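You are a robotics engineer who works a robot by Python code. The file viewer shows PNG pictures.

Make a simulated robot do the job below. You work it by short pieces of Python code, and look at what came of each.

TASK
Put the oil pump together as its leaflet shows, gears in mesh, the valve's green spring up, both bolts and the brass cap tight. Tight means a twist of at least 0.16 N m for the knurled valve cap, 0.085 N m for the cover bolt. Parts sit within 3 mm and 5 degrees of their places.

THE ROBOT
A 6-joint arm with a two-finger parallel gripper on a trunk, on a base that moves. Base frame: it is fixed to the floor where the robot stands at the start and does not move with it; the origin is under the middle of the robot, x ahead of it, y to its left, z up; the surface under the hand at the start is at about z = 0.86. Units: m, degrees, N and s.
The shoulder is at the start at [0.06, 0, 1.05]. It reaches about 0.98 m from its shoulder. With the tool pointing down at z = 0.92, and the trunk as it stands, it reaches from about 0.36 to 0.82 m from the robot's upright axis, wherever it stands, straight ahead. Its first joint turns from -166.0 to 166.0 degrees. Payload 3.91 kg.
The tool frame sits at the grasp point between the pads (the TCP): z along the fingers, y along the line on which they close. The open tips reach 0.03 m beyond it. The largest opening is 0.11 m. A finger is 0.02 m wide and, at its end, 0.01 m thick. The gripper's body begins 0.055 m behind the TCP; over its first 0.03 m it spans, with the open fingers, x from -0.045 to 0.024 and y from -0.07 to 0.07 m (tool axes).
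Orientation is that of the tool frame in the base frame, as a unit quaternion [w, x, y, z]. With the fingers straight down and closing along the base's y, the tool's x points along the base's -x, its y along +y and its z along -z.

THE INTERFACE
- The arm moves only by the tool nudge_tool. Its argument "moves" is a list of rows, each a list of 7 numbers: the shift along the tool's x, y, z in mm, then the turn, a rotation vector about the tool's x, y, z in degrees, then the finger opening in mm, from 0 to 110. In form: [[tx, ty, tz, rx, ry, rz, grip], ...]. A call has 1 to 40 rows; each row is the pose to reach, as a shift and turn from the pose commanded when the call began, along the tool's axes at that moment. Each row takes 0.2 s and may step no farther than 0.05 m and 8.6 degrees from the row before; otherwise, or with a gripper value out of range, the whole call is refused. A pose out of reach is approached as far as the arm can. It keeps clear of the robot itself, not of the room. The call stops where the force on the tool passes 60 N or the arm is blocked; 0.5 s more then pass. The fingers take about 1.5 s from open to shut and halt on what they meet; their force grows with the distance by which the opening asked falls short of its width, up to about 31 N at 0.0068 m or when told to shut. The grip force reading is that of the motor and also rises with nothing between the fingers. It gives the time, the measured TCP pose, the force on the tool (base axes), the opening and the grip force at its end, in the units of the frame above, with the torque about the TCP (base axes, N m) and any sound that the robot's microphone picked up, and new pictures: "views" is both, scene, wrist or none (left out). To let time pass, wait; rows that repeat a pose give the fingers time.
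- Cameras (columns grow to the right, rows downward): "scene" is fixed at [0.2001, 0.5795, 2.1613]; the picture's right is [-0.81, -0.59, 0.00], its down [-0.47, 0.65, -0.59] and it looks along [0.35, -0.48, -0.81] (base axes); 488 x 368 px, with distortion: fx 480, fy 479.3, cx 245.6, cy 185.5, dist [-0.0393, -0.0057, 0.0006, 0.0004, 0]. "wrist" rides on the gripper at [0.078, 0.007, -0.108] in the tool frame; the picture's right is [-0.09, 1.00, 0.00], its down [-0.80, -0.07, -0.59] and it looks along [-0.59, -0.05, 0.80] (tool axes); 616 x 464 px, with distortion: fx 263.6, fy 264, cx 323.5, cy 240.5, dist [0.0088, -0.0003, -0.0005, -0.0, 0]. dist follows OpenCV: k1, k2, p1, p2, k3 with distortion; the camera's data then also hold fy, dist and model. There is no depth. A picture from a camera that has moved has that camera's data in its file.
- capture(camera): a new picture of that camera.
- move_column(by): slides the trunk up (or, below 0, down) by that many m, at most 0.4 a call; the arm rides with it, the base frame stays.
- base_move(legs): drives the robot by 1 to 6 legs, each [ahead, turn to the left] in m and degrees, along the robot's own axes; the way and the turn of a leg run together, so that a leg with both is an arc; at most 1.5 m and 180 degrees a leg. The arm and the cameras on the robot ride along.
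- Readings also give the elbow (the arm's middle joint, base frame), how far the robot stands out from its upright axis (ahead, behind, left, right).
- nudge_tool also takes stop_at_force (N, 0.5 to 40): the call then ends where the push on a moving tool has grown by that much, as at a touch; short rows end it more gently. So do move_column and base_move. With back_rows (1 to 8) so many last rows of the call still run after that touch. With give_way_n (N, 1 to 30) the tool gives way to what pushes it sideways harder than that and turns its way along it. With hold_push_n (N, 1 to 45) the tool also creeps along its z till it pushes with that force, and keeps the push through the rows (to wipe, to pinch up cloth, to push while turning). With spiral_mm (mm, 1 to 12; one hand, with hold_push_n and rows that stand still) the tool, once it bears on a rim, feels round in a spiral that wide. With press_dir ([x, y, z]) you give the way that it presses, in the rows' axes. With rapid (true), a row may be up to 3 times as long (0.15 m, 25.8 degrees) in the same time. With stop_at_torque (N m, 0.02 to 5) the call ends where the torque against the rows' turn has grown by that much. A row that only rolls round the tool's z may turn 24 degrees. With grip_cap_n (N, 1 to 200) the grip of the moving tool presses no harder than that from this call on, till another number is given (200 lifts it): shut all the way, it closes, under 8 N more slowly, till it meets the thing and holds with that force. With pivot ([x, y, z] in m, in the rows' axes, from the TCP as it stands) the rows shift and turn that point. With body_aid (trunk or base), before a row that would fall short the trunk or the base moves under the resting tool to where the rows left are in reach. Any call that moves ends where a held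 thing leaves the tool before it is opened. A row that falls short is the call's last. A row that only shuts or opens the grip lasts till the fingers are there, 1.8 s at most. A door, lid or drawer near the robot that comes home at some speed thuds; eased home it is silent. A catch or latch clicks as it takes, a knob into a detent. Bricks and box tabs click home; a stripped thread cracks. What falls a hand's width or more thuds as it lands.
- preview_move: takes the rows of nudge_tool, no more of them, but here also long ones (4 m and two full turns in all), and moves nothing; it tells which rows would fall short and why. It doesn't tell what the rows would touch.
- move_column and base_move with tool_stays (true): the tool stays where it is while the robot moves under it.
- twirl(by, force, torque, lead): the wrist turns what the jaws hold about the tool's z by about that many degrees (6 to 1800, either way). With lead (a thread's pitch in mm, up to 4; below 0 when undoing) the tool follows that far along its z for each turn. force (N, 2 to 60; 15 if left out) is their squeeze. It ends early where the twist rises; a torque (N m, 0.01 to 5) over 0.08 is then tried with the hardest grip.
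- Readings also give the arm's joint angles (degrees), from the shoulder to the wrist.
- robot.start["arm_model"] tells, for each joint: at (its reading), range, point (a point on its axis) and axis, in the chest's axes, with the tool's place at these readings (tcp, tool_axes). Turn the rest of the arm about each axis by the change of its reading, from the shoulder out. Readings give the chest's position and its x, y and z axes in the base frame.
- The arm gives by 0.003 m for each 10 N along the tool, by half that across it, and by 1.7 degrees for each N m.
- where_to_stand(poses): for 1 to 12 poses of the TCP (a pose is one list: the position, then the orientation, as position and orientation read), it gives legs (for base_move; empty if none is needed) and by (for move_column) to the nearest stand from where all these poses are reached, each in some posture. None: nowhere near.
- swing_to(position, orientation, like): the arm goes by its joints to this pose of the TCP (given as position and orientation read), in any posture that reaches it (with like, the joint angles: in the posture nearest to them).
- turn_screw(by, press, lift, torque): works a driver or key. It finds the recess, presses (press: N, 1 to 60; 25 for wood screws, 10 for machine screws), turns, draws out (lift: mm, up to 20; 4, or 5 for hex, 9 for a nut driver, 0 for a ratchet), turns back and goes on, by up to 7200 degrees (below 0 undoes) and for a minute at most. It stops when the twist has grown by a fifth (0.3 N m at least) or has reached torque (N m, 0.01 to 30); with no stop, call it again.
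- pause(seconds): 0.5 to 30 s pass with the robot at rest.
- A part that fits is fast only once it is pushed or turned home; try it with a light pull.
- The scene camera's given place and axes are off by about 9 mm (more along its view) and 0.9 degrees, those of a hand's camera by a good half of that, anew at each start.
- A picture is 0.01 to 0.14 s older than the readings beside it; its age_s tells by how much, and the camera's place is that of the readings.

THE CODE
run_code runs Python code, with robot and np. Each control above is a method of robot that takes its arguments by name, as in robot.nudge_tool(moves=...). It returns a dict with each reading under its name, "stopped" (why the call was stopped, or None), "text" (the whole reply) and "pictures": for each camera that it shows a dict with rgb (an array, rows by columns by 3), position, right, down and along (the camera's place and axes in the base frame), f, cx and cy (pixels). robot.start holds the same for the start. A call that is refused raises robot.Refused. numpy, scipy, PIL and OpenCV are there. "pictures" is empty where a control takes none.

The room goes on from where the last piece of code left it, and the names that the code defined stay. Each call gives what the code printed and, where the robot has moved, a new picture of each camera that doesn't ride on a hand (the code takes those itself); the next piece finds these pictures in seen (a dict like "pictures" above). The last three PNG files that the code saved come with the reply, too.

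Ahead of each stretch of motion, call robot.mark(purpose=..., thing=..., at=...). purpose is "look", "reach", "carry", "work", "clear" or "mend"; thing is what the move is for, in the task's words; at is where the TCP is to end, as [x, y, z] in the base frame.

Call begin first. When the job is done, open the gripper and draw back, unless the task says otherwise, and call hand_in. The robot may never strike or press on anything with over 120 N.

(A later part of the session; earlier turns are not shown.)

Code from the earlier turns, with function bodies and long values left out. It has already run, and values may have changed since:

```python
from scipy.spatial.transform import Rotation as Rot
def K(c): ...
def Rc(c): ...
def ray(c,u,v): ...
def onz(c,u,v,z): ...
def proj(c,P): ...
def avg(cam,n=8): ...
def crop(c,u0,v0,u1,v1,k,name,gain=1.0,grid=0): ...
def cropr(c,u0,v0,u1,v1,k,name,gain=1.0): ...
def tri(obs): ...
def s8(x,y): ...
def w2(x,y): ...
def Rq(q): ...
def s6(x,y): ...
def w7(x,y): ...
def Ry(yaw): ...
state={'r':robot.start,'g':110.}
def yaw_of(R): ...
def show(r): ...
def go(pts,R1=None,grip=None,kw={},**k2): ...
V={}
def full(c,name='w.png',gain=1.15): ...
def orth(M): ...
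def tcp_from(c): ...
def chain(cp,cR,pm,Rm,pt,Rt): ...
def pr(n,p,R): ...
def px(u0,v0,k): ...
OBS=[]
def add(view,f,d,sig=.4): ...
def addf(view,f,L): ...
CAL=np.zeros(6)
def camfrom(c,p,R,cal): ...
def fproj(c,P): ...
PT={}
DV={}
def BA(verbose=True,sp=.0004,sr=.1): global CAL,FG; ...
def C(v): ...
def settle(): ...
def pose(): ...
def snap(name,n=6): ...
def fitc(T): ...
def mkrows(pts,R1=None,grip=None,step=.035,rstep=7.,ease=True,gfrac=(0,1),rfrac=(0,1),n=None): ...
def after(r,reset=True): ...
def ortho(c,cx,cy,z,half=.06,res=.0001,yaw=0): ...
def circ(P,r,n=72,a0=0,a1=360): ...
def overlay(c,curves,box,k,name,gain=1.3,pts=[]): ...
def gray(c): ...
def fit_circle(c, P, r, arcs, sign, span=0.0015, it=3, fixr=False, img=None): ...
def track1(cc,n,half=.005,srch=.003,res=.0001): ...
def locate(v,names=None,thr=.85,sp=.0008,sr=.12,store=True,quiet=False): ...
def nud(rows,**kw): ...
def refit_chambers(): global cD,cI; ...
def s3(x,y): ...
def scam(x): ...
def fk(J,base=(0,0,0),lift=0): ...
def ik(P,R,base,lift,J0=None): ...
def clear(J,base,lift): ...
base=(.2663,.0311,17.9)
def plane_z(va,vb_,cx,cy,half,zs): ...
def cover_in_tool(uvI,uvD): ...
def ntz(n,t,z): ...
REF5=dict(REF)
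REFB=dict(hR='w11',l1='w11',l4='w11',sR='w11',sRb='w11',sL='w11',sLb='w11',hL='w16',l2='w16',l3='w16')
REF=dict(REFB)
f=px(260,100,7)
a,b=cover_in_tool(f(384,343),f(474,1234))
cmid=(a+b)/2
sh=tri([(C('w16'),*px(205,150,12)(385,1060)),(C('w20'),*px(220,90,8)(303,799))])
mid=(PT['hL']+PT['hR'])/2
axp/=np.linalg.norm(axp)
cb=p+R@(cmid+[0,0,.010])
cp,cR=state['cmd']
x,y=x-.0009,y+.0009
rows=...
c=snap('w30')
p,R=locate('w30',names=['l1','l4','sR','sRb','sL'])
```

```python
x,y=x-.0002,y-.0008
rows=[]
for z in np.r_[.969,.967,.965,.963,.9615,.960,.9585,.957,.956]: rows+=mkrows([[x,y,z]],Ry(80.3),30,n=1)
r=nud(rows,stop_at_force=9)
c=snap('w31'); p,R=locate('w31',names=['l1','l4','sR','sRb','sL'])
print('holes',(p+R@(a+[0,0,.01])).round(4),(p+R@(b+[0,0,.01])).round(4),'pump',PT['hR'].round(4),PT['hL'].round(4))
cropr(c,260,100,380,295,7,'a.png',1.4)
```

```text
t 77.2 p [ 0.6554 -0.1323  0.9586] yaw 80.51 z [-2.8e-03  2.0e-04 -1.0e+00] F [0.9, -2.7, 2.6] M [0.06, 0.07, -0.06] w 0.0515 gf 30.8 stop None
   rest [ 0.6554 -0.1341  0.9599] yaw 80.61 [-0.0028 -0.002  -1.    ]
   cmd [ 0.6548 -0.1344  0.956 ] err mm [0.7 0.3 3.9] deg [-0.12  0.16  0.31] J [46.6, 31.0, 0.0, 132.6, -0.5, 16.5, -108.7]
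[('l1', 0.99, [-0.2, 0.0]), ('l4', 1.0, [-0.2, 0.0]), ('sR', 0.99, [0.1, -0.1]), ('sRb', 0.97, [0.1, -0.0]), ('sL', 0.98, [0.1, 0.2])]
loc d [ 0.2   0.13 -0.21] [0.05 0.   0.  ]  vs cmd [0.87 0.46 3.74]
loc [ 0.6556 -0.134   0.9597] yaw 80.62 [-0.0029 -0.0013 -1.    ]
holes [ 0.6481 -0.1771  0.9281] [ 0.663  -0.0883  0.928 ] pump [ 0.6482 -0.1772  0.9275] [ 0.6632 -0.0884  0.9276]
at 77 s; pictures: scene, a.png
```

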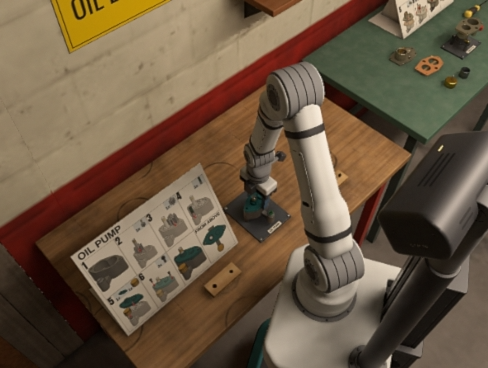

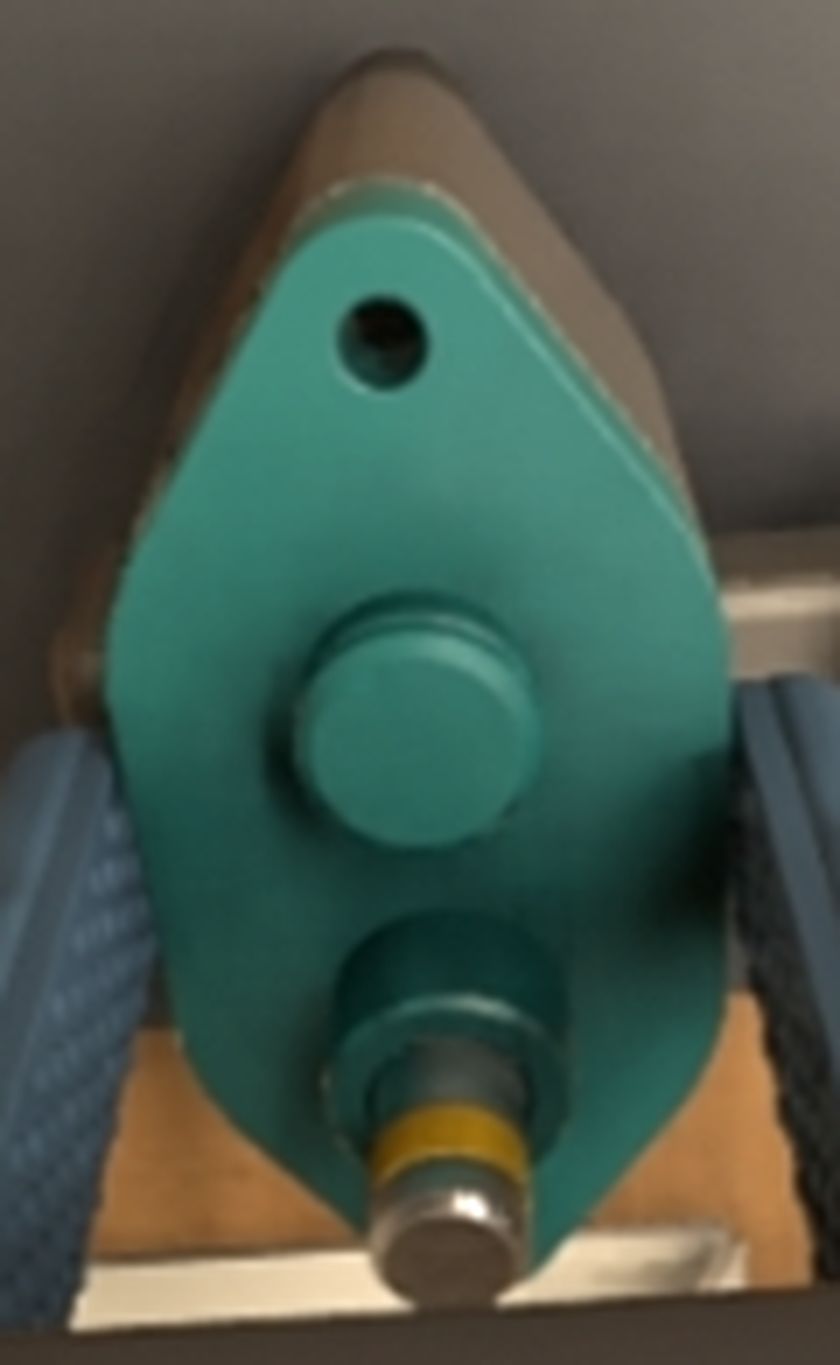

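```python
print(PT['cap'])
for nm,P in dict(cap=[.753,-.53,.893],caph=[.753,-.53,.95],tower=[.5964,-.1225,.952],towerh=[.5964,-.1225,1.0],hL=[.6632,-.0884,.969],hR=[.6482,-.1772,.969],b1=[.5146,-.362,.912],b2=[.507,-.4066,.912]).items():
    print(nm,[ik(np.array(P),Ry(40),base,l,[40,30,0,120,0,30,-60])[0].round(0).tolist() for l in (.135,.09)])
c=C('w1'); overlay(c,[circ(PT['cap'],.013),circ([*PT['cap'][:2],.860],.013)],(65,285,115,330),20,'a.png',1.5)
c=C('w5'); overlay(c,[circ(PT['cap'],.013),circ([*PT['cap'][:2],.860],.013)],(40,262,90,307),20,'b.png',1.5)
```

```text
[ 0.75337651 -0.52942608  0.88092527]
cap [[71.0, 72.0, 0.0, 51.0, -0.0, 56.0, -93.0], [71.0, 68.0, 0.0, 53.0, -0.0, 59.0, -93.0]]
caph [[71.0, 67.0, -0.0, 53.0, -0.0, 60.0, -93.0], [71.0, 63.0, 0.0, 54.0, -0.0, 63.0, -93.0]]
tower [[50.0, 29.0, 0.0, 142.0, 0.0, 9.0, -72.0], [50.0, 21.0, 0.0, 142.0, -0.0, 17.0, -72.0]]
towerh [[50.0, 21.0, -0.0, 142.0, 0.0, 17.0, -72.0], [50.0, 13.0, -0.0, 141.0, -0.0, 26.0, -72.0]]
hL [[40.0, 29.0, 0.0, 135.0, 0.0, 16.0, -62.0], [40.0, 22.0, 0.0, 135.0, 0.0, 24.0, -62.0]]
hR [[53.0, 31.0, 0.0, 130.0, -0.0, 19.0, -75.0], [53.0, 24.0, -0.0, 130.0, 0.0, 26.0, -75.0]]
b1 [[83.0, 43.0, 0.0, 119.0, -0.0, 19.0, -105.0], [83.0, 37.0, 0.0, 119.0, -0.0, 24.0, -105.0]]
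b2 [[86.0, 45.0, -0.0, 111.0, 0.0, 23.0, -108.0], [86.0, 40.0, -0.0, 112.0, 0.0, 28.0, -108.0]]
at 77 s; pictures: a.png, b.png
```

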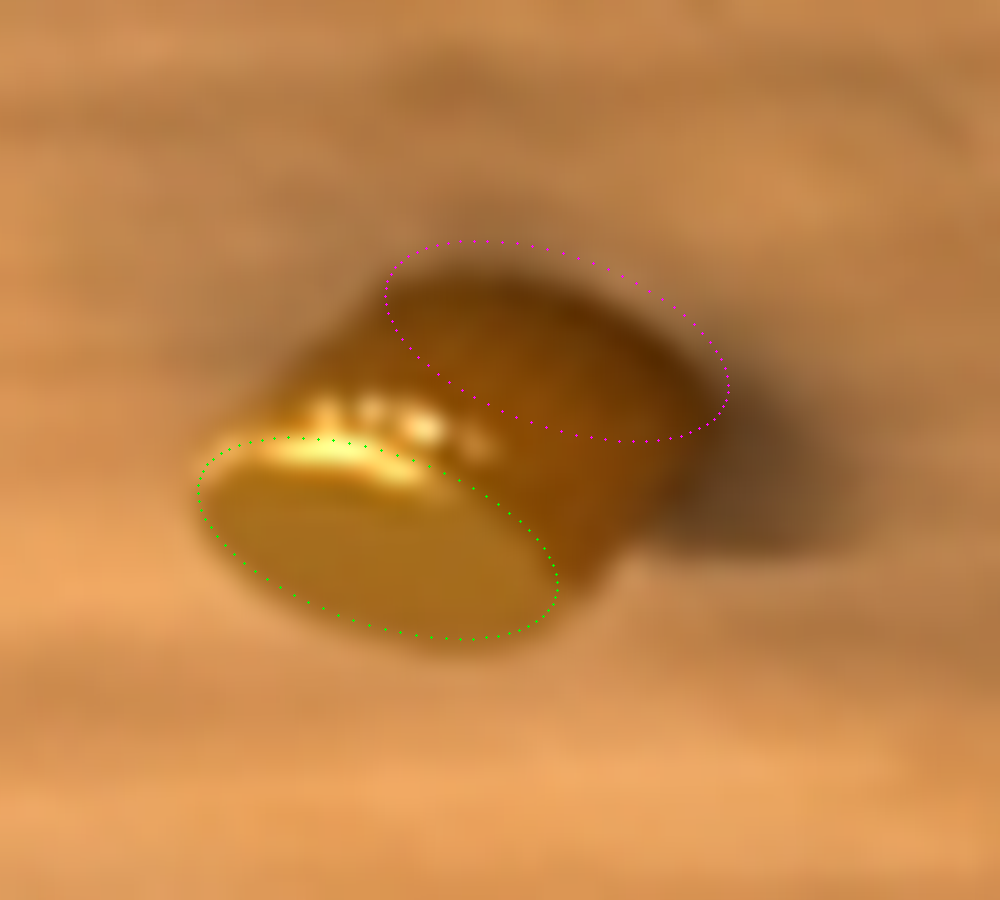

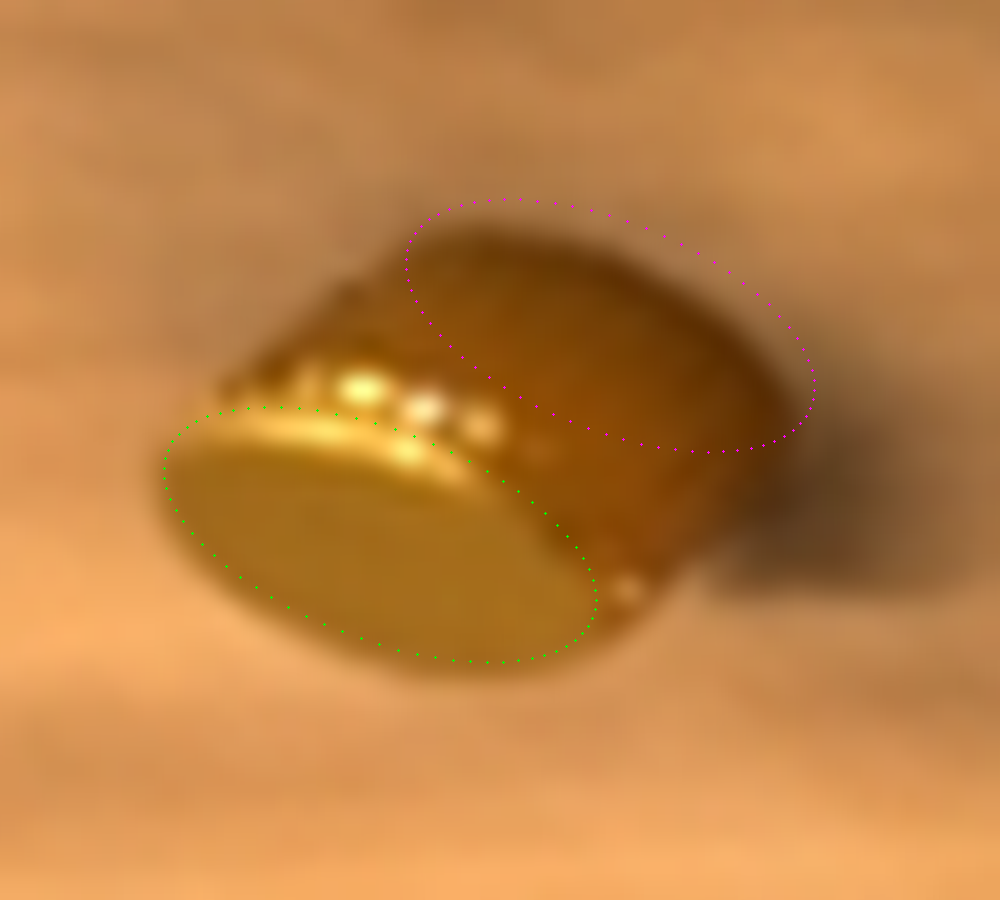

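```python
robot.mark(purpose='clear',thing='cover',at=[x,y,1.0])
rows=mkrows([[x+.0005,y+.0002,.9585]],Ry(80.45),62,n=1)
nud(rows+[rows[0]])
cap=PT['cap'].copy()
robot.mark(purpose='reach',thing='brass cap',at=[cap[0],cap[1],.895])
cp,cR=state['cmd']
r=go([[cp[0],cp[1]-.001,.985],[cp[0]+.003,cp[1]-.025,1.015],[.72,-.40,1.0],[cap[0],cap[1],.94]],Ry(60),46,step=.038,gfrac=(.3,.9),rfrac=(.15,.9))
c=snap('w32'); full(c); cropr(c,270,130,370,240,10,'a.png',1.3)
```

```text
t 77.8 p [ 0.655  -0.1323  0.9583] yaw 80.51 z [-0.0043 -0.0011 -1.    ] F [0.1, 0.4, -0.1] M [-0.01, 0.02, 0.03] w 0.0614 gf 0.1 stop None
   rest [ 0.6552 -0.1324  0.9585] yaw 80.60 [-0.0031 -0.0021 -1.    ]
   cmd [ 0.6553 -0.1342  0.9585] err mm [-0.   1.8  0. ] deg [-0.12  0.18  0.15] J [46.6, 31.0, 0.0, 132.7, -0.5, 16.5, -108.7]
t 81.9 p [ 0.7523 -0.5293  0.9398] yaw 59.75 z [ 0.0025  0.0037 -1.    ] F [1.1, 0.2, 0.1] M [-0.02, -0.02, 0.0] w 0.0454 gf 0.1 stop None
   rest [ 0.7527 -0.5301  0.9416] yaw 59.91 [ 1.3e-03  7.0e-04 -1.0e+00]
   cmd [ 0.7534 -0.5294  0.94  ] err mm [-0.7 -0.6  1.6] deg [ 0.04 -0.07 -0.09] J [71.4, 67.4, 0.0, 53.7, 0.3, 58.9, -113.4]
at 82 s; pictures: scene, w.png, a.png
```

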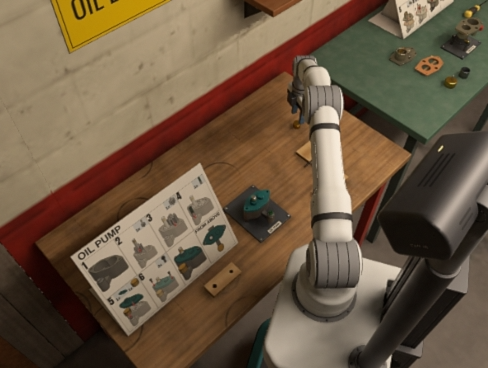

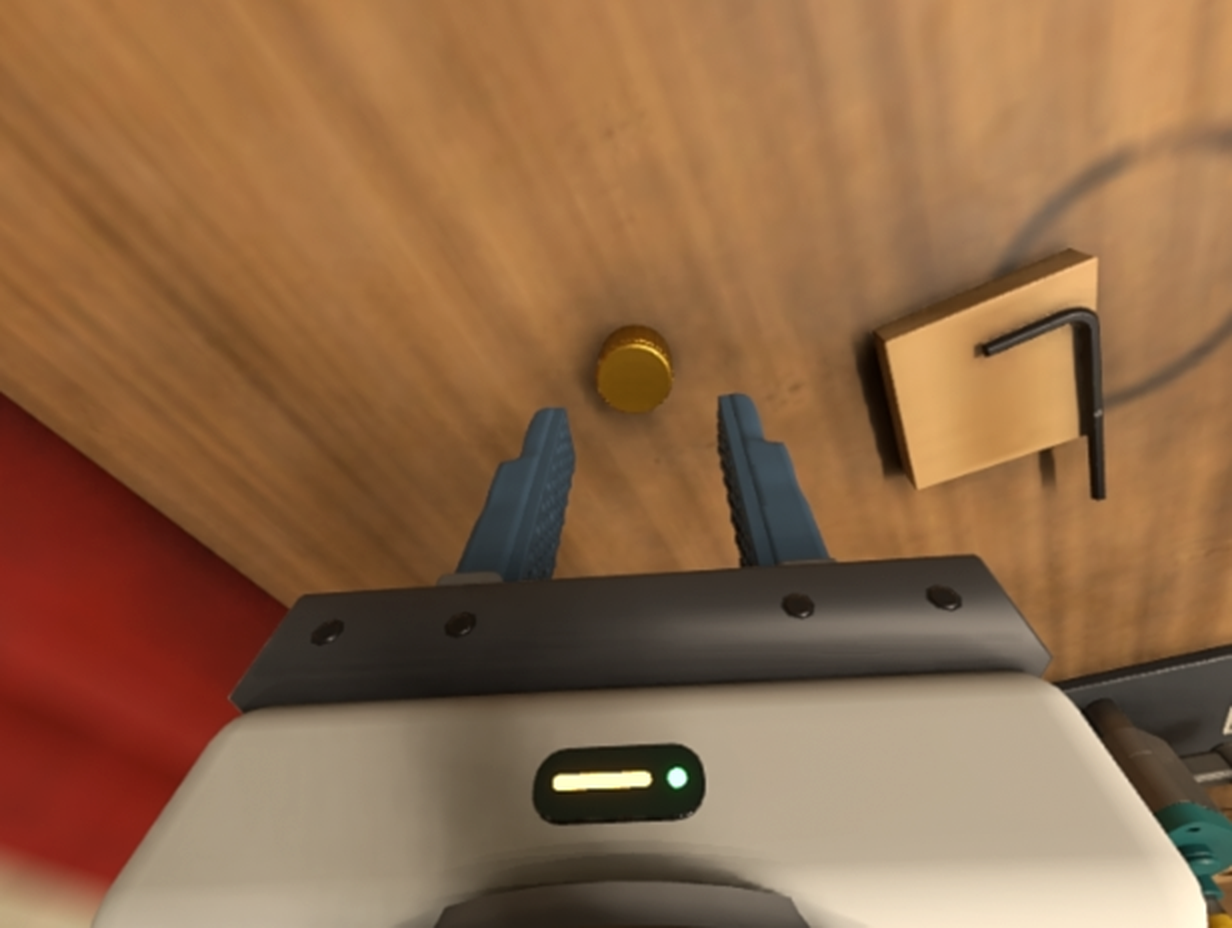

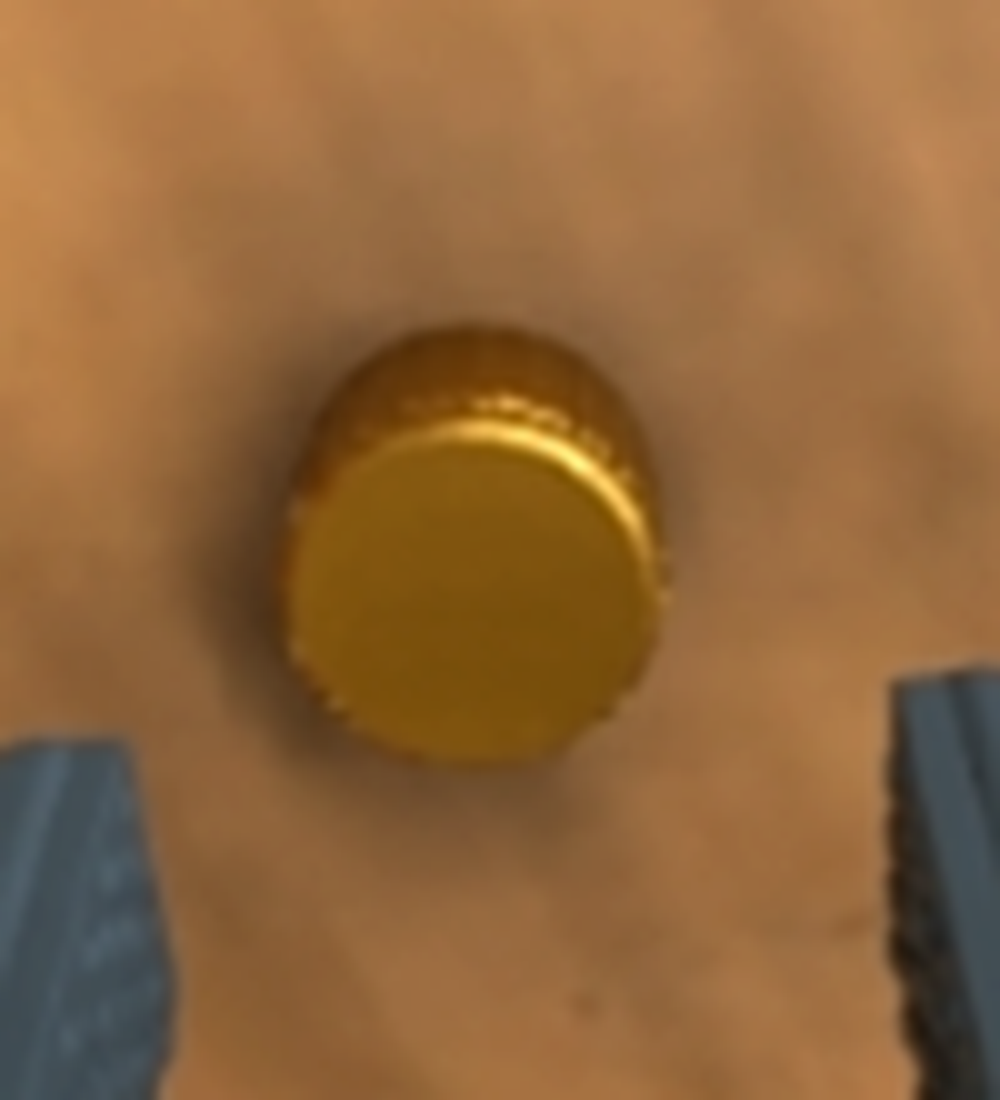

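```python
OBS[:]=[o for o in OBS if o[1]!='cap' and not(o[0]=='w18' and o[1]=='l3')]
add('w32',px(270,130,10),dict(cap=(473,606)),.4); add('w1',px(65,285,20),dict(cap=(380,552)),.4); add('w5',px(40,262,20),dict(cap=(378,552)),.4)
add('w32',px(0,0,2),dict(k3=(885,340),k2=(919,488)),.6)
BA(False,sp=.0008,sr=.12); cap=PT['cap'].copy(); print(cap,PT['k2'],PT['k3'],V['w32']['p']+DV['w32'][:3])
c=C('w32')
overlay(c,[circ(cap,.013),circ([*cap[:2],.860],.0125),circ(cap-[0,0,.003],.014)],(290,155,345,215),16,'a.png',1.3)
r=go([[cap[0],cap[1],.8945]],Ry(60),38,step=.012)
c=snap('w33'); cropr(c,270,160,370,260,10,'b.png',1.3)
```

```text
cal mm [ 8.1   1.7  -7.32] +- [0.37 0.23 1.1 ] deg [ 0.02  0.18 -0.24] +- [0.06 0.08 0.07] fg [ 9.54  0.93 30.26] cost 75.11642961243993 715
big [('w2', 'sL', [0.9, -0.2]), ('w2', 'f1-1', [1.1, -0.5]), ('w2', 'f-1-1', [0.8, -1.0])]
[ 0.75546673 -0.53301885  0.88003049] [ 0.6864161  -0.41861047  0.87354264] [ 0.67460345 -0.49171793  0.87327101] [ 0.75347473 -0.52978736  0.94141063]
t 83.4 p [ 0.7549 -0.533   0.8961] yaw 59.84 z [ 0.0015  0.0055 -1.    ] F [-0.1, 0.3, -0.2] M [0.02, 0.0, -0.01] w 0.0376 gf 0.0 stop None
   rest [ 0.7541 -0.5337  0.8966] yaw 59.84 [ 8.0e-04  3.6e-03 -1.0e+00]
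   cmd [ 0.7555 -0.533   0.8945] err mm [-1.4 -0.7  2.1] deg [ 0.21 -0.05 -0.16] J [71.5, 72.6, 0.0, 50.1, 0.3, 57.5, -113.5]
at 83 s; pictures: scene, a.png, b.png
```

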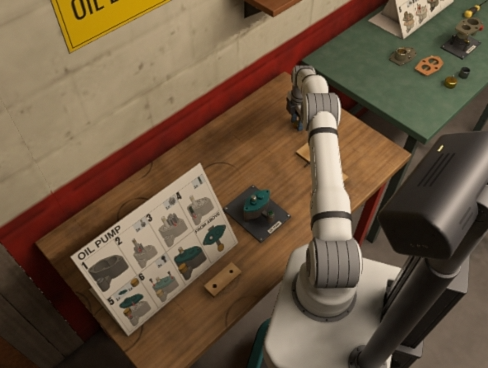

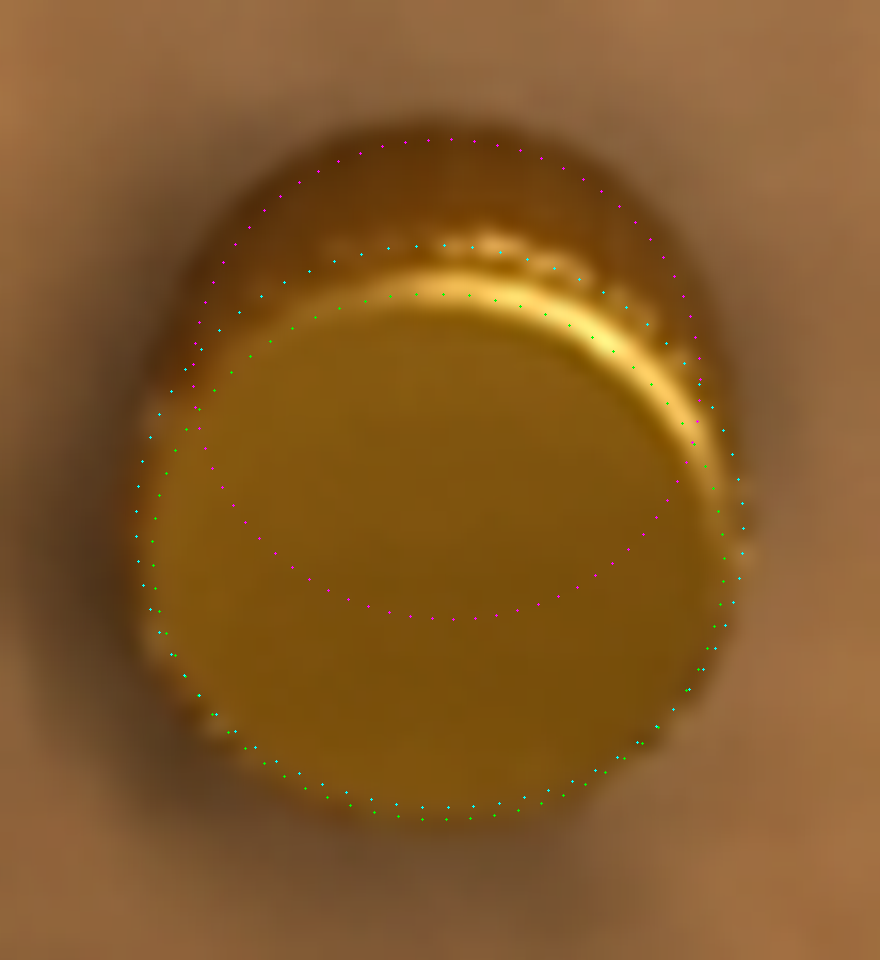

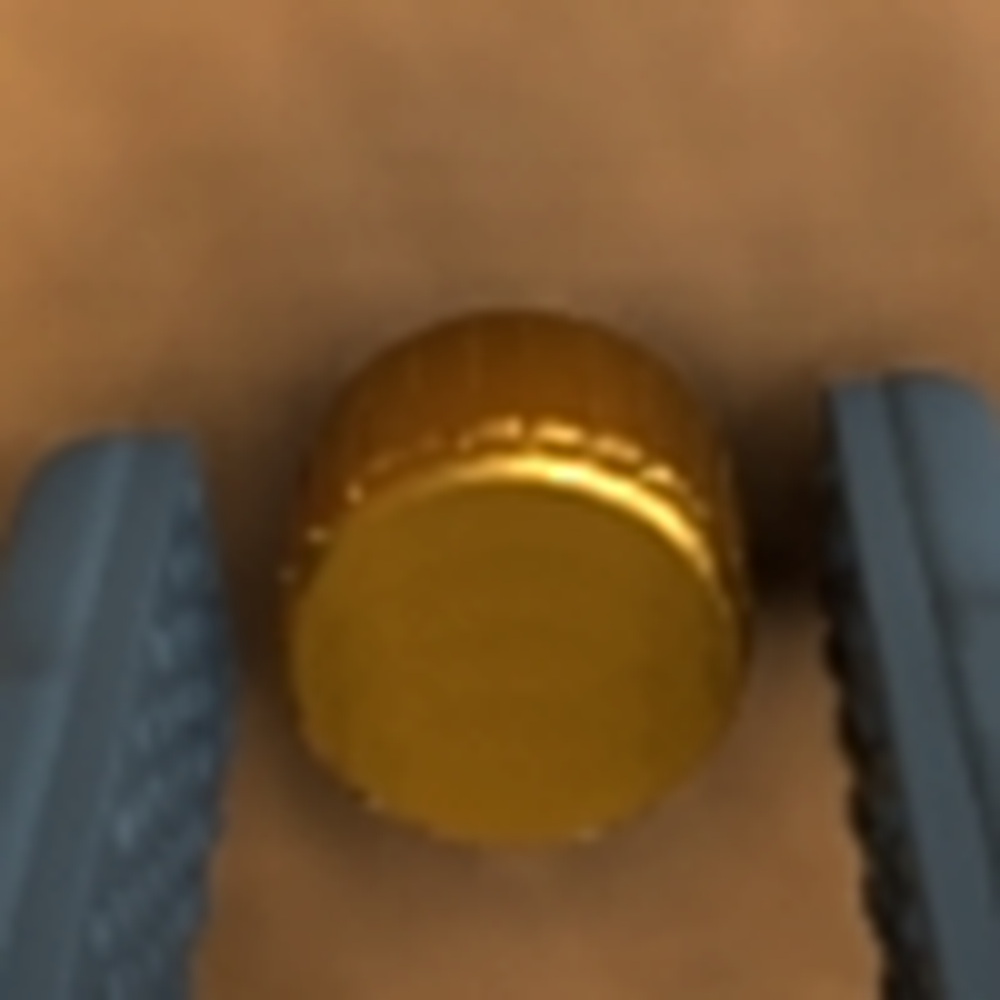

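```python
c0=camfrom(V['w33'],np.zeros(3),np.eye(3),CAL); f=px(270,160,10)
for z in (.015,.016,.017):
    far=onz(c0,*f(519,847),z); near=onz(c0,*f(512,470),z); bot=onz(c0,*f(519,310),z+.020); l=onz(c0,*f(282,620),z+.003); r_=onz(c0,*f(753,620),z+.003)
    print(z,(far*1e3).round(1),(near*1e3).round(1),'mid',((far+near)*500).round(2),'bot',(bot*1e3).round(1),'sides',(l*1e3).round(1),(r_*1e3).round(1))
c=C('w32'); f2=px(290,155,16)
for z in (.879,.880,.881):
    far=onz(c,*f2(442,826),z); near=onz(c,*f2(435,290),z); bot=onz(c,*f2(440,118),.860); print(z,np.linalg.norm(far-near),np.linalg.norm((bot-(far+near)/2)[:2]))
cp,cR=state['cmd']
def rel(P,R,g): return [float(v) for v in list(cR.T@(np.array(P)-cp)*1000)+list(Rot.from_matrix(cR.T@R).as_rotvec(degrees=True))+[g]]
rows=[rel([.7,-.4,1.0],Ry(60),20),rel([.5964,-.1225,1.0],Ry(80),20),rel([.5964,-.1225,.952],Ry(80),20)]+[rel([.5964,-.1225,.95],Ry(a),36) for a in (50,20,-10,-40,-70,-100,-118)]
print(robot.preview_move(moves=rows)['text'])
```

```text
0.015 [-12.7  -1.   15. ] [13.7  1.  15. ] mid [ 0.51 -0.02 15.  ] bot [13.8  1.2 35. ] sides [  3.1 -13.8  18. ] [ 0.8 14.2 18. ]
0.016 [-13.4  -1.1  16. ] [13.2  0.9 16. ] mid [-0.14 -0.08 16.  ] bot [13.3  1.2 36. ] sides [  2.5 -14.   19. ] [ 0.1 14.2 19. ]
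0.017 [-14.2  -1.2  17. ] [12.6  0.9 17. ] mid [-0.8  -0.15 17.  ] bot [12.9  1.1 37. ] sides [  1.9 -14.1  20. ] [-0.5 14.3 20. ]
0.879 0.026657391757416302 0.014120889269701384
0.88 0.026507150973908294 0.013640408200772707
0.881 0.026356910190400443 0.013160009746190889
every row is in reach
at 83 s; pictures: scene
```

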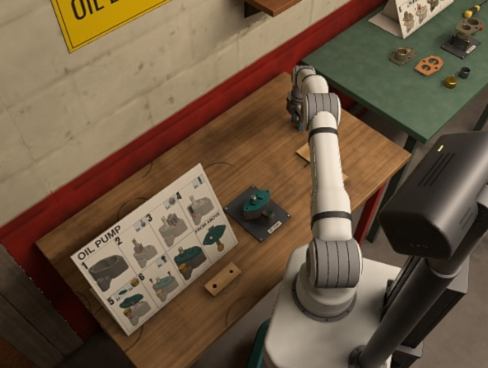

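```python
r=nud([[0,0,0,0,0,0,g] for g in (27,19)])
c=snap('w34')
if r['gripper_width']>.024 and r['grip_force']>20:
    vb=PT['vb'].copy(); print(vb)
    robot.mark(purpose='carry',thing='brass cap',at=[vb[0],vb[1],.957])
    cp,cR=state['cmd']
    r=go([[cp[0]-.001,cp[1]+.002,.925],[.72,-.45,.985],[.615,-.19,1.0],[vb[0]+.001,vb[1]-.005,.99],[vb[0],vb[1],.977]],Ry(80.4),19,step=.036,rfrac=(.1,.8))
    c=snap('w35'); full(c); p,R=locate('w35',names=['l1','l4','sR','sRb','sL','sLb']); cropr(c,270,140,370,260,10,'b.png',1.3)
```

```text
t 84.4 p [ 0.754  -0.5322  0.895 ] yaw 59.84 z [ 0.0015  0.0055 -1.    ] F [-0.5, 0.0, 1.4] M [0.03, 0.01, -0.01] w 0.0271 gf 29.4 stop None
   rest [ 0.7531 -0.5338  0.8965] yaw 59.88 [ 0.001   0.0021 -1.    ]
    ['mean force: [-0.17, -0.45, 0.44]']
   cmd [ 0.7555 -0.533   0.8945] err mm [-2.4 -0.8  2. ] deg [ 0.12 -0.06 -0.12] J [71.5, 72.5, 0.0, 50.4, 0.2, 57.3, -113.4]
[ 0.59636583 -0.12241203  0.92613218]
t 88.6 p [ 0.5962 -0.1212  0.9782] yaw 80.02 z [-0.0041  0.0018 -1.    ] F [0.5, 0.9, -1.7] M [-0.01, -0.02, -0.01] w 0.0271 gf 28.8 stop None
   rest [ 0.5971 -0.1219  0.9788] yaw 80.18 [-3.9e-03  1.0e-04 -1.0e+00]
   cmd [ 0.5964 -0.1224  0.977 ] err mm [0.7 0.5 1.8] deg [ 0.01  0.22 -0.22] J [49.9, 24.2, 0.0, 142.1, -0.2, 13.9, -111.8]
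[('l1', 0.99, [-0.0, 0.0]), ('l4', 1.0, [0.1, -0.0]), ('sR', 0.96, [0.0, 0.1]), ('sRb', 0.94, [-0.2, 0.1]), ('sLb', 0.9, [-0.0, -0.2])]
loc d [ 0.57 -0.51  0.36] [-0.07 -0.02 -0.07]  vs cmd [1.3  0.   2.15]
loc [ 0.5977 -0.1224  0.9791] yaw 80.11 [-0.0035 -0.0011 -1.    ]
at 89 s; pictures: scene, w.png, b.png
```

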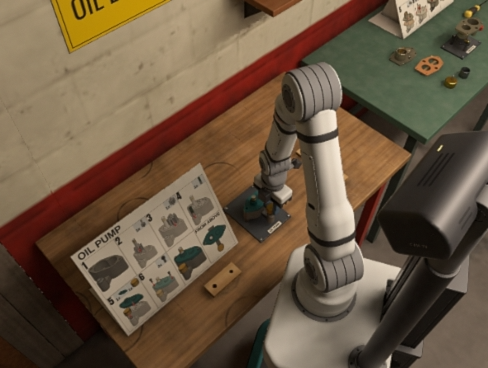

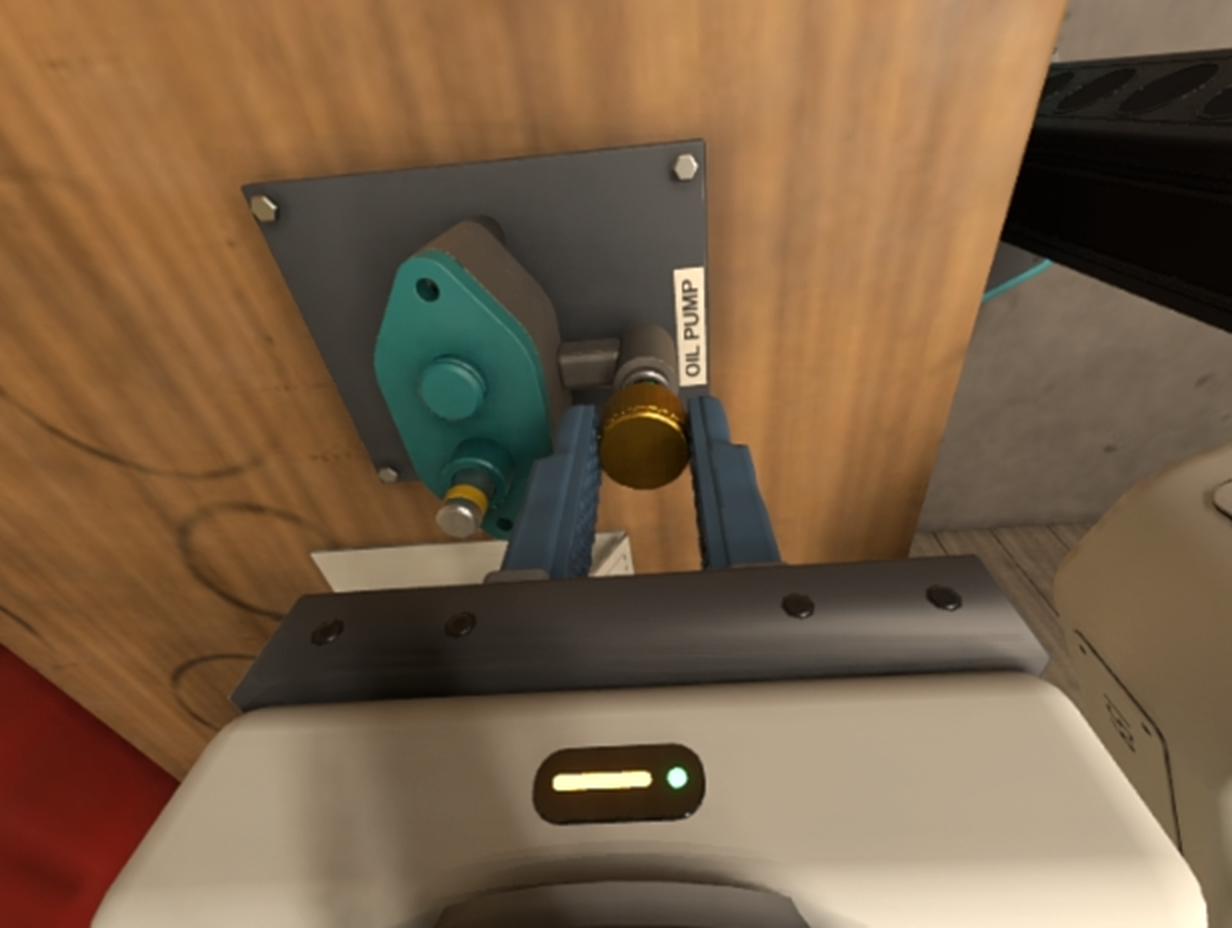

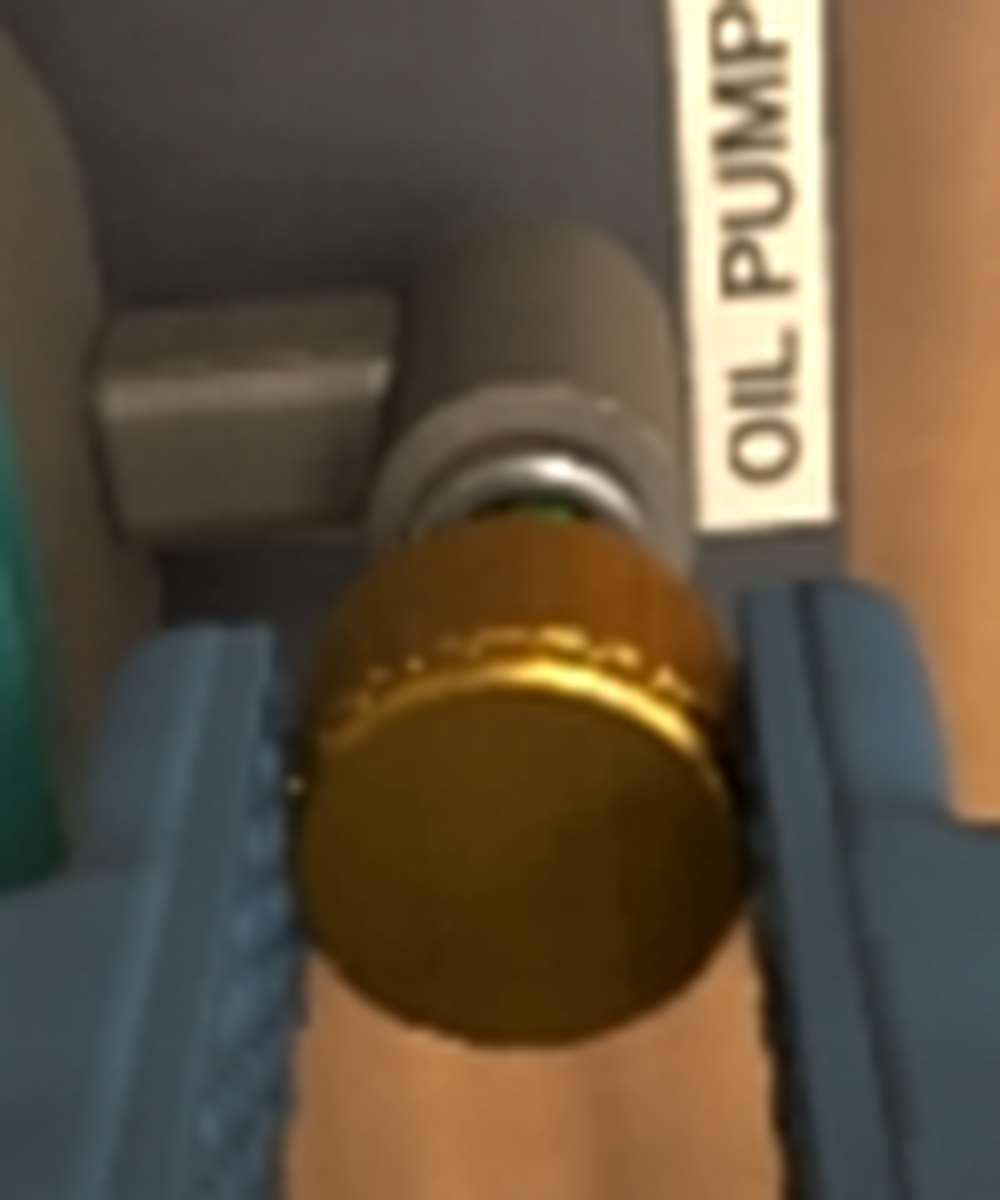

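```python
c=C('w19'); f=px(270,150,10)
for z in (.917,.918,.919,.920,.921): print(z,np.linalg.norm((onz(c,*f(522,405),z)-vb)[:2]).round(4),np.linalg.norm(onz(c,*f(337,570),z)-onz(c,*f(697,555),z)).round(4)/2)
cp,cR=state['cmd']; x,y=cp[0]-.0007,cp[1]
rows=[]
for z in np.r_[.974,.970,.967,.9645,.9625,.961,.9595,.958,.9565,.955,.9535,.952]: rows+=mkrows([[x,y,z]],None,19,n=1)
r=nud(rows,stop_at_force=4)
c=snap('w36'); p,R=locate('w36',names=['l1','l4','sR','sRb','sL','sLb']); cropr(c,270,150,370,260,10,'b.png',1.3)
print('cap bottom',p+R@[0,.00035,.0355])
```

```text
0.917 0.0096 0.0121
0.918 0.0101 0.01205
0.919 0.0106 0.01195
0.92 0.0111 0.0119
0.921 0.0115 0.0118
t 90.5 p [ 0.5966 -0.1219  0.9651] yaw 80.59 z [ 2.8e-03 -2.0e-04 -1.0e+00] F [0.0, -0.2, 0.5] M [-0.04, -0.12, 0.04] w 0.0268 gf 28.6 stop stopped in row 7: the force on the tool changed by as much as was asked; the commanded pose now lies on the row's line, as far along as the tool got
   rest [ 0.5961 -0.1222  0.9649] yaw 80.64 [ 0.003  -0.0024 -1.    ]
    ["stopped in row 7: the force on the tool changed by as much as was asked; the commanded pose now lies on the row's line, as far along as the tool got"]
   cmd [ 0.5957 -0.1224  0.965 ] err mm [ 0.5  0.2 -0.1] deg [-0.14 -0.17  0.24] J [49.9, 26.8, 0.0, 142.2, 0.0, 10.9, -112.5]
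[('l1', 1.0, [-0.1, 0.0]), ('l4', 1.0, [0.0, 0.0]), ('sR', 0.97, [0.0, -0.0]), ('sRb', 0.94, [0.1, 0.1]), ('sLb', 0.96, [-0.2, -0.2])]
loc d [ 0.66  0.03 -0.61] [ 0.01  0.01 -0.05]  vs cmd [ 1.13  0.23 -0.69]
loc [ 0.5968 -0.1222  0.9643] yaw 80.59 [ 0.0028 -0.0022 -1.    ]
cap bottom [ 0.59654982 -0.1221993   0.92882796]
at 90 s; pictures: scene, b.png
```

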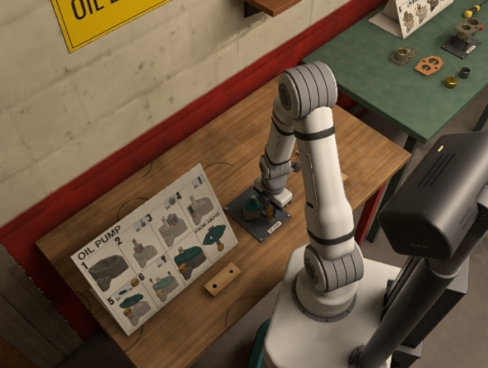

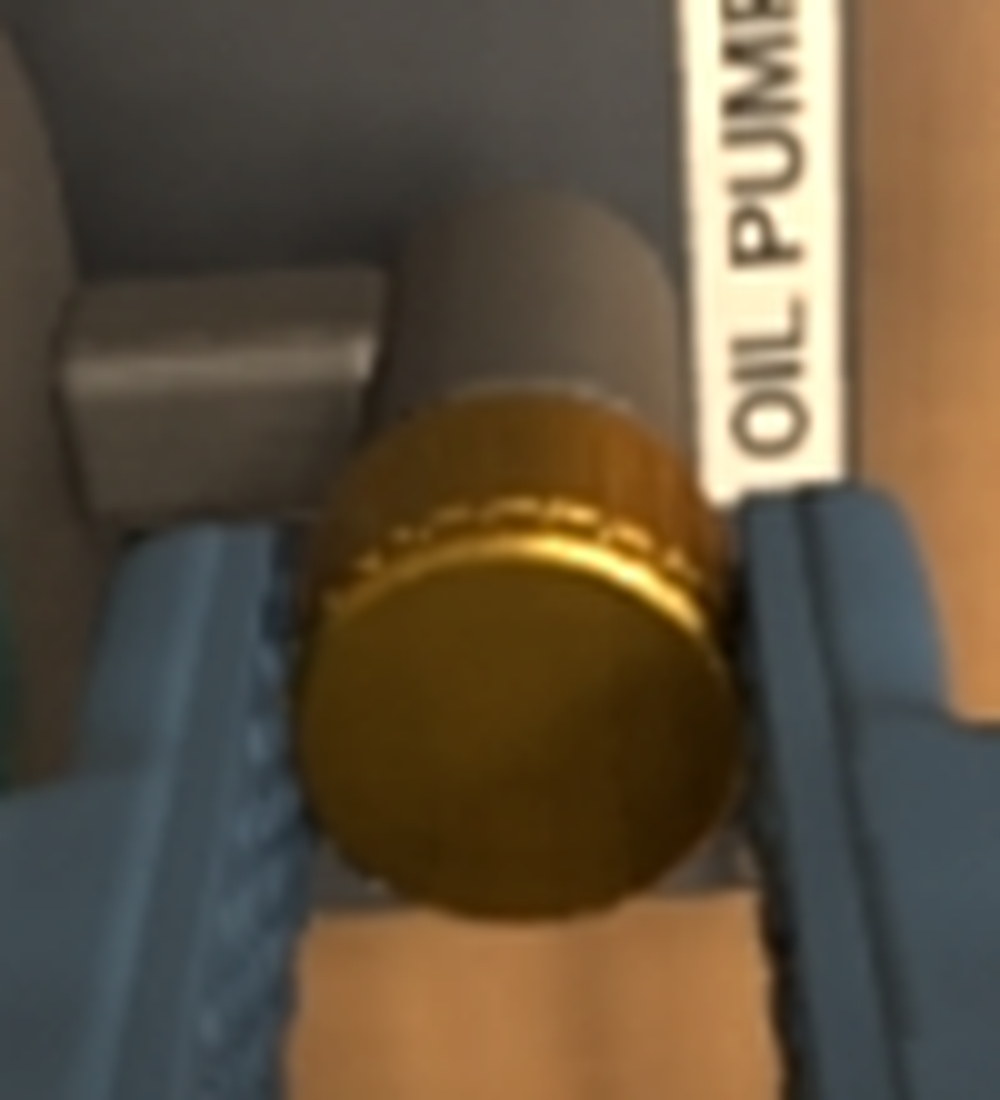

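```python
robot.mark(purpose='work',thing='brass cap',at=[vb[0],vb[1],.961])
r=robot.twirl(by=720,force=15,torque=.24,lead=1.5); after(r); state['g']=r['gripper_width']*1000
print(r['joint angles'])
c=snap('w37'); full(c); cropr(c,270,150,370,260,10,'b.png',1.3)
```

```text
t 129.6 p [ 0.5964 -0.1215  0.9602] yaw -100.22 z [ 0.0095  0.0105 -0.9999] F [0.0, -0.2, 0.6] M [0.0, -0.02, -0.04] w 0.0424 gf 0.1 stop None
   rest [ 0.5961 -0.1221  0.9632] yaw -100.17 [ 0.0095  0.0091 -0.9999]
    ['mean force: [0.04, 0.01, -0.07]', 'fingers rolled: 720.0', 'strokes: 5']
[50.4, 27.3, 0.0, 142.2, 3.9, 10.3, 64.0]
at 130 s; pictures: scene, w.png, b.png
```

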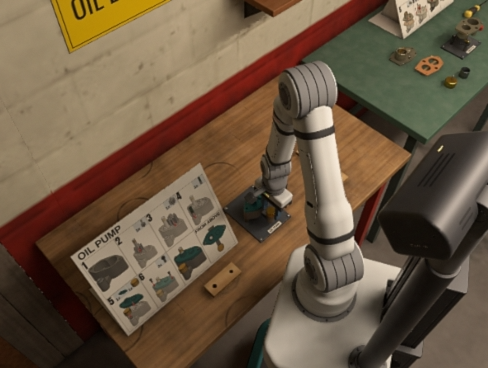

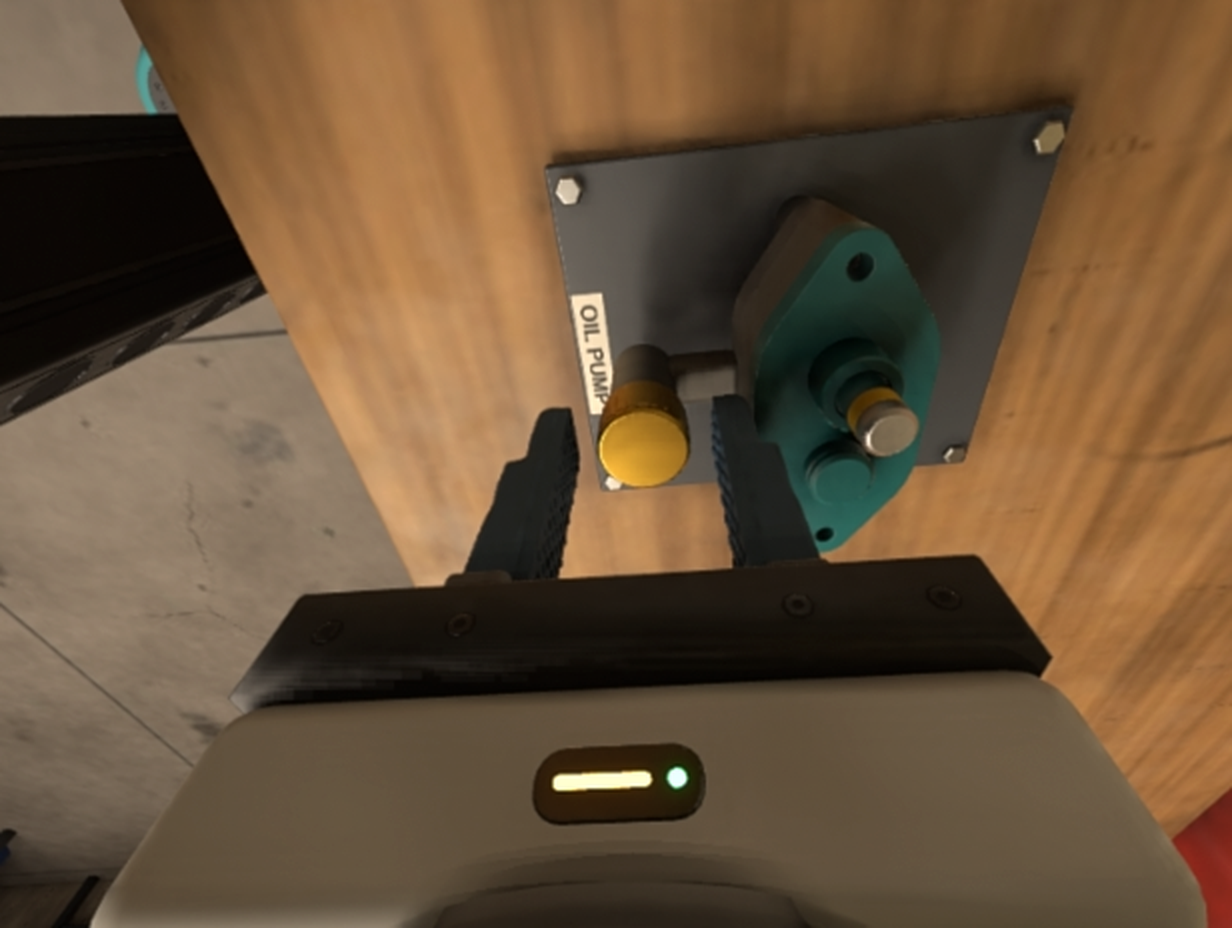

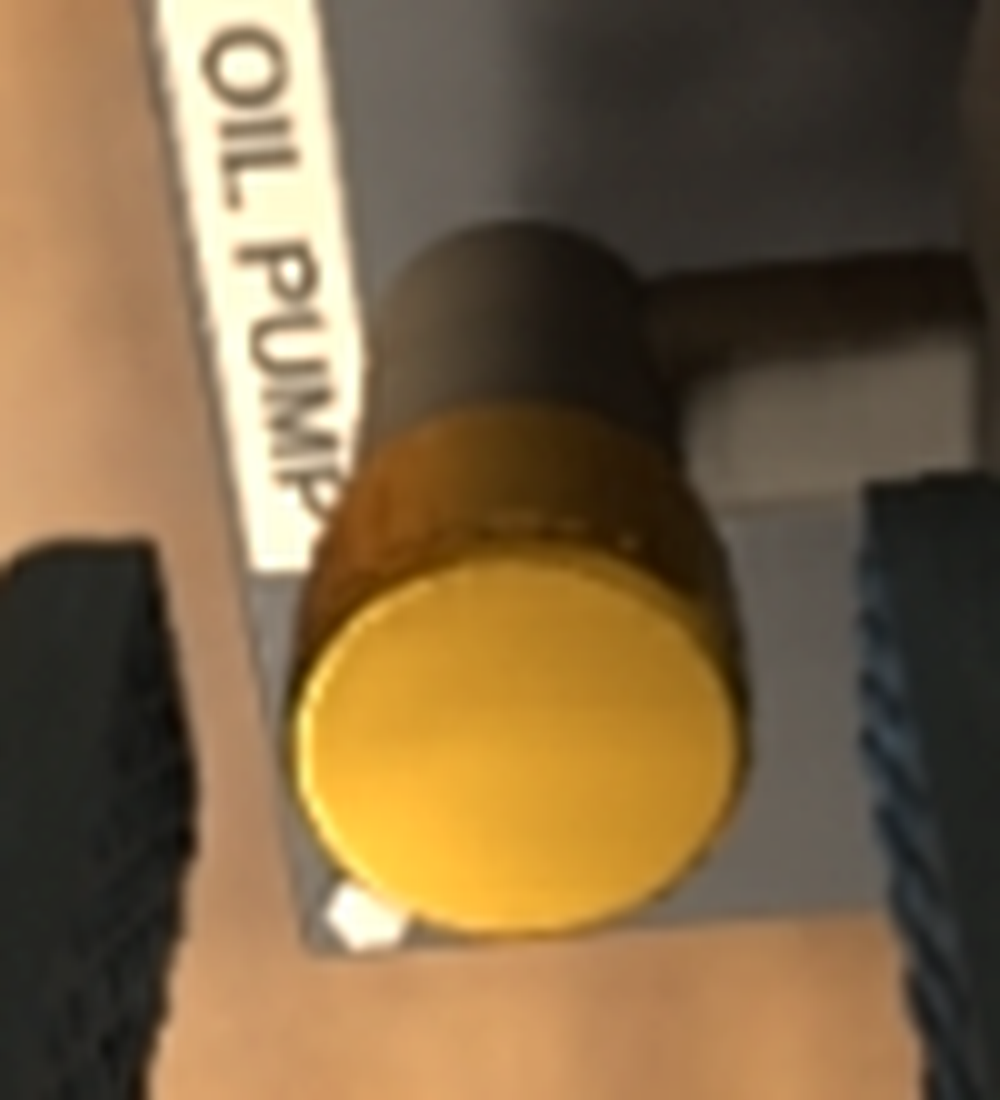

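```python
REF=dict(REF5)
p,R=locate('w37',names=['l1','l2','l3','sL','sLb','sRb'],thr=.8,sp=.001)
c=C('w37'); f=px(270,150,10)
def axis_z(c,uv,xy):
    d=ray(c,*uv); t=((np.array(xy[:2])-c['position'][:2])@d[:2])/(d[:2]@d[:2]); return c['position']+t*d
def capz(c,far,near):
    for z in np.arange(.938,.952,.002):
        a=onz(c,*far,z);b=onz(c,*near,z); print('  z %.3f'%z,'centre-vb',(((a+b)/2-vb)[:2]*1e3).round(2),'dia %.2f'%(np.linalg.norm(a-b)*1e3))
print('now'); capz(c,f(520,938),f(515,560))
print('before'); capz(C('w36'),f(524,922),f(518,552))
```

```text
[('l1', 0.98, [0.4, -0.1]), ('l2', 0.99, [0.0, -0.3]), ('l3', 1.0, [0.0, 0.1]), ('sL', 0.88, [-0.2, 0.0]), ('sLb', 0.9, [-0.0, 0.1])]
loc d [ 0.5  -0.07 -1.67] [ 0.01 -0.03 -0.04]  vs cmd [ 0.5  -0.07 -1.67]
loc [ 0.5966 -0.1221  0.9615] yaw -100.22 [ 0.0099  0.0092 -0.9999]
now
  z 0.938 centre-vb [-0.65 -3.7 ] dia 27.91
  z 0.940 centre-vb [-0.31 -2.47] dia 27.51
  z 0.942 centre-vb [ 0.03 -1.24] dia 27.11
  z 0.944 centre-vb [ 0.36 -0.02] dia 26.71
  z 0.946 centre-vb [0.7  1.21] dia 26.31
  z 0.948 centre-vb [1.04 2.43] dia 25.91
  z 0.950 centre-vb [1.37 3.66] dia 25.51
  z 0.952 centre-vb [1.71 4.88] dia 25.11
before
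  z 0.938 centre-vb [1.64 5.32] dia 27.88
  z 0.940 centre-vb [1.3  4.08] dia 27.48
  z 0.942 centre-vb [0.96 2.84] dia 27.09
  z 0.944 centre-vb [0.62 1.6 ] dia 26.70
  z 0.946 centre-vb [0.28 0.36] dia 26.30
  z 0.948 centre-vb [-0.07 -0.89] dia 25.91
  z 0.950 centre-vb [-0.41 -2.13] dia 25.52
  z 0.952 centre-vb [-0.75 -3.37] dia 25.12
at 130 s; pictures: none, as the robot has not moved
```

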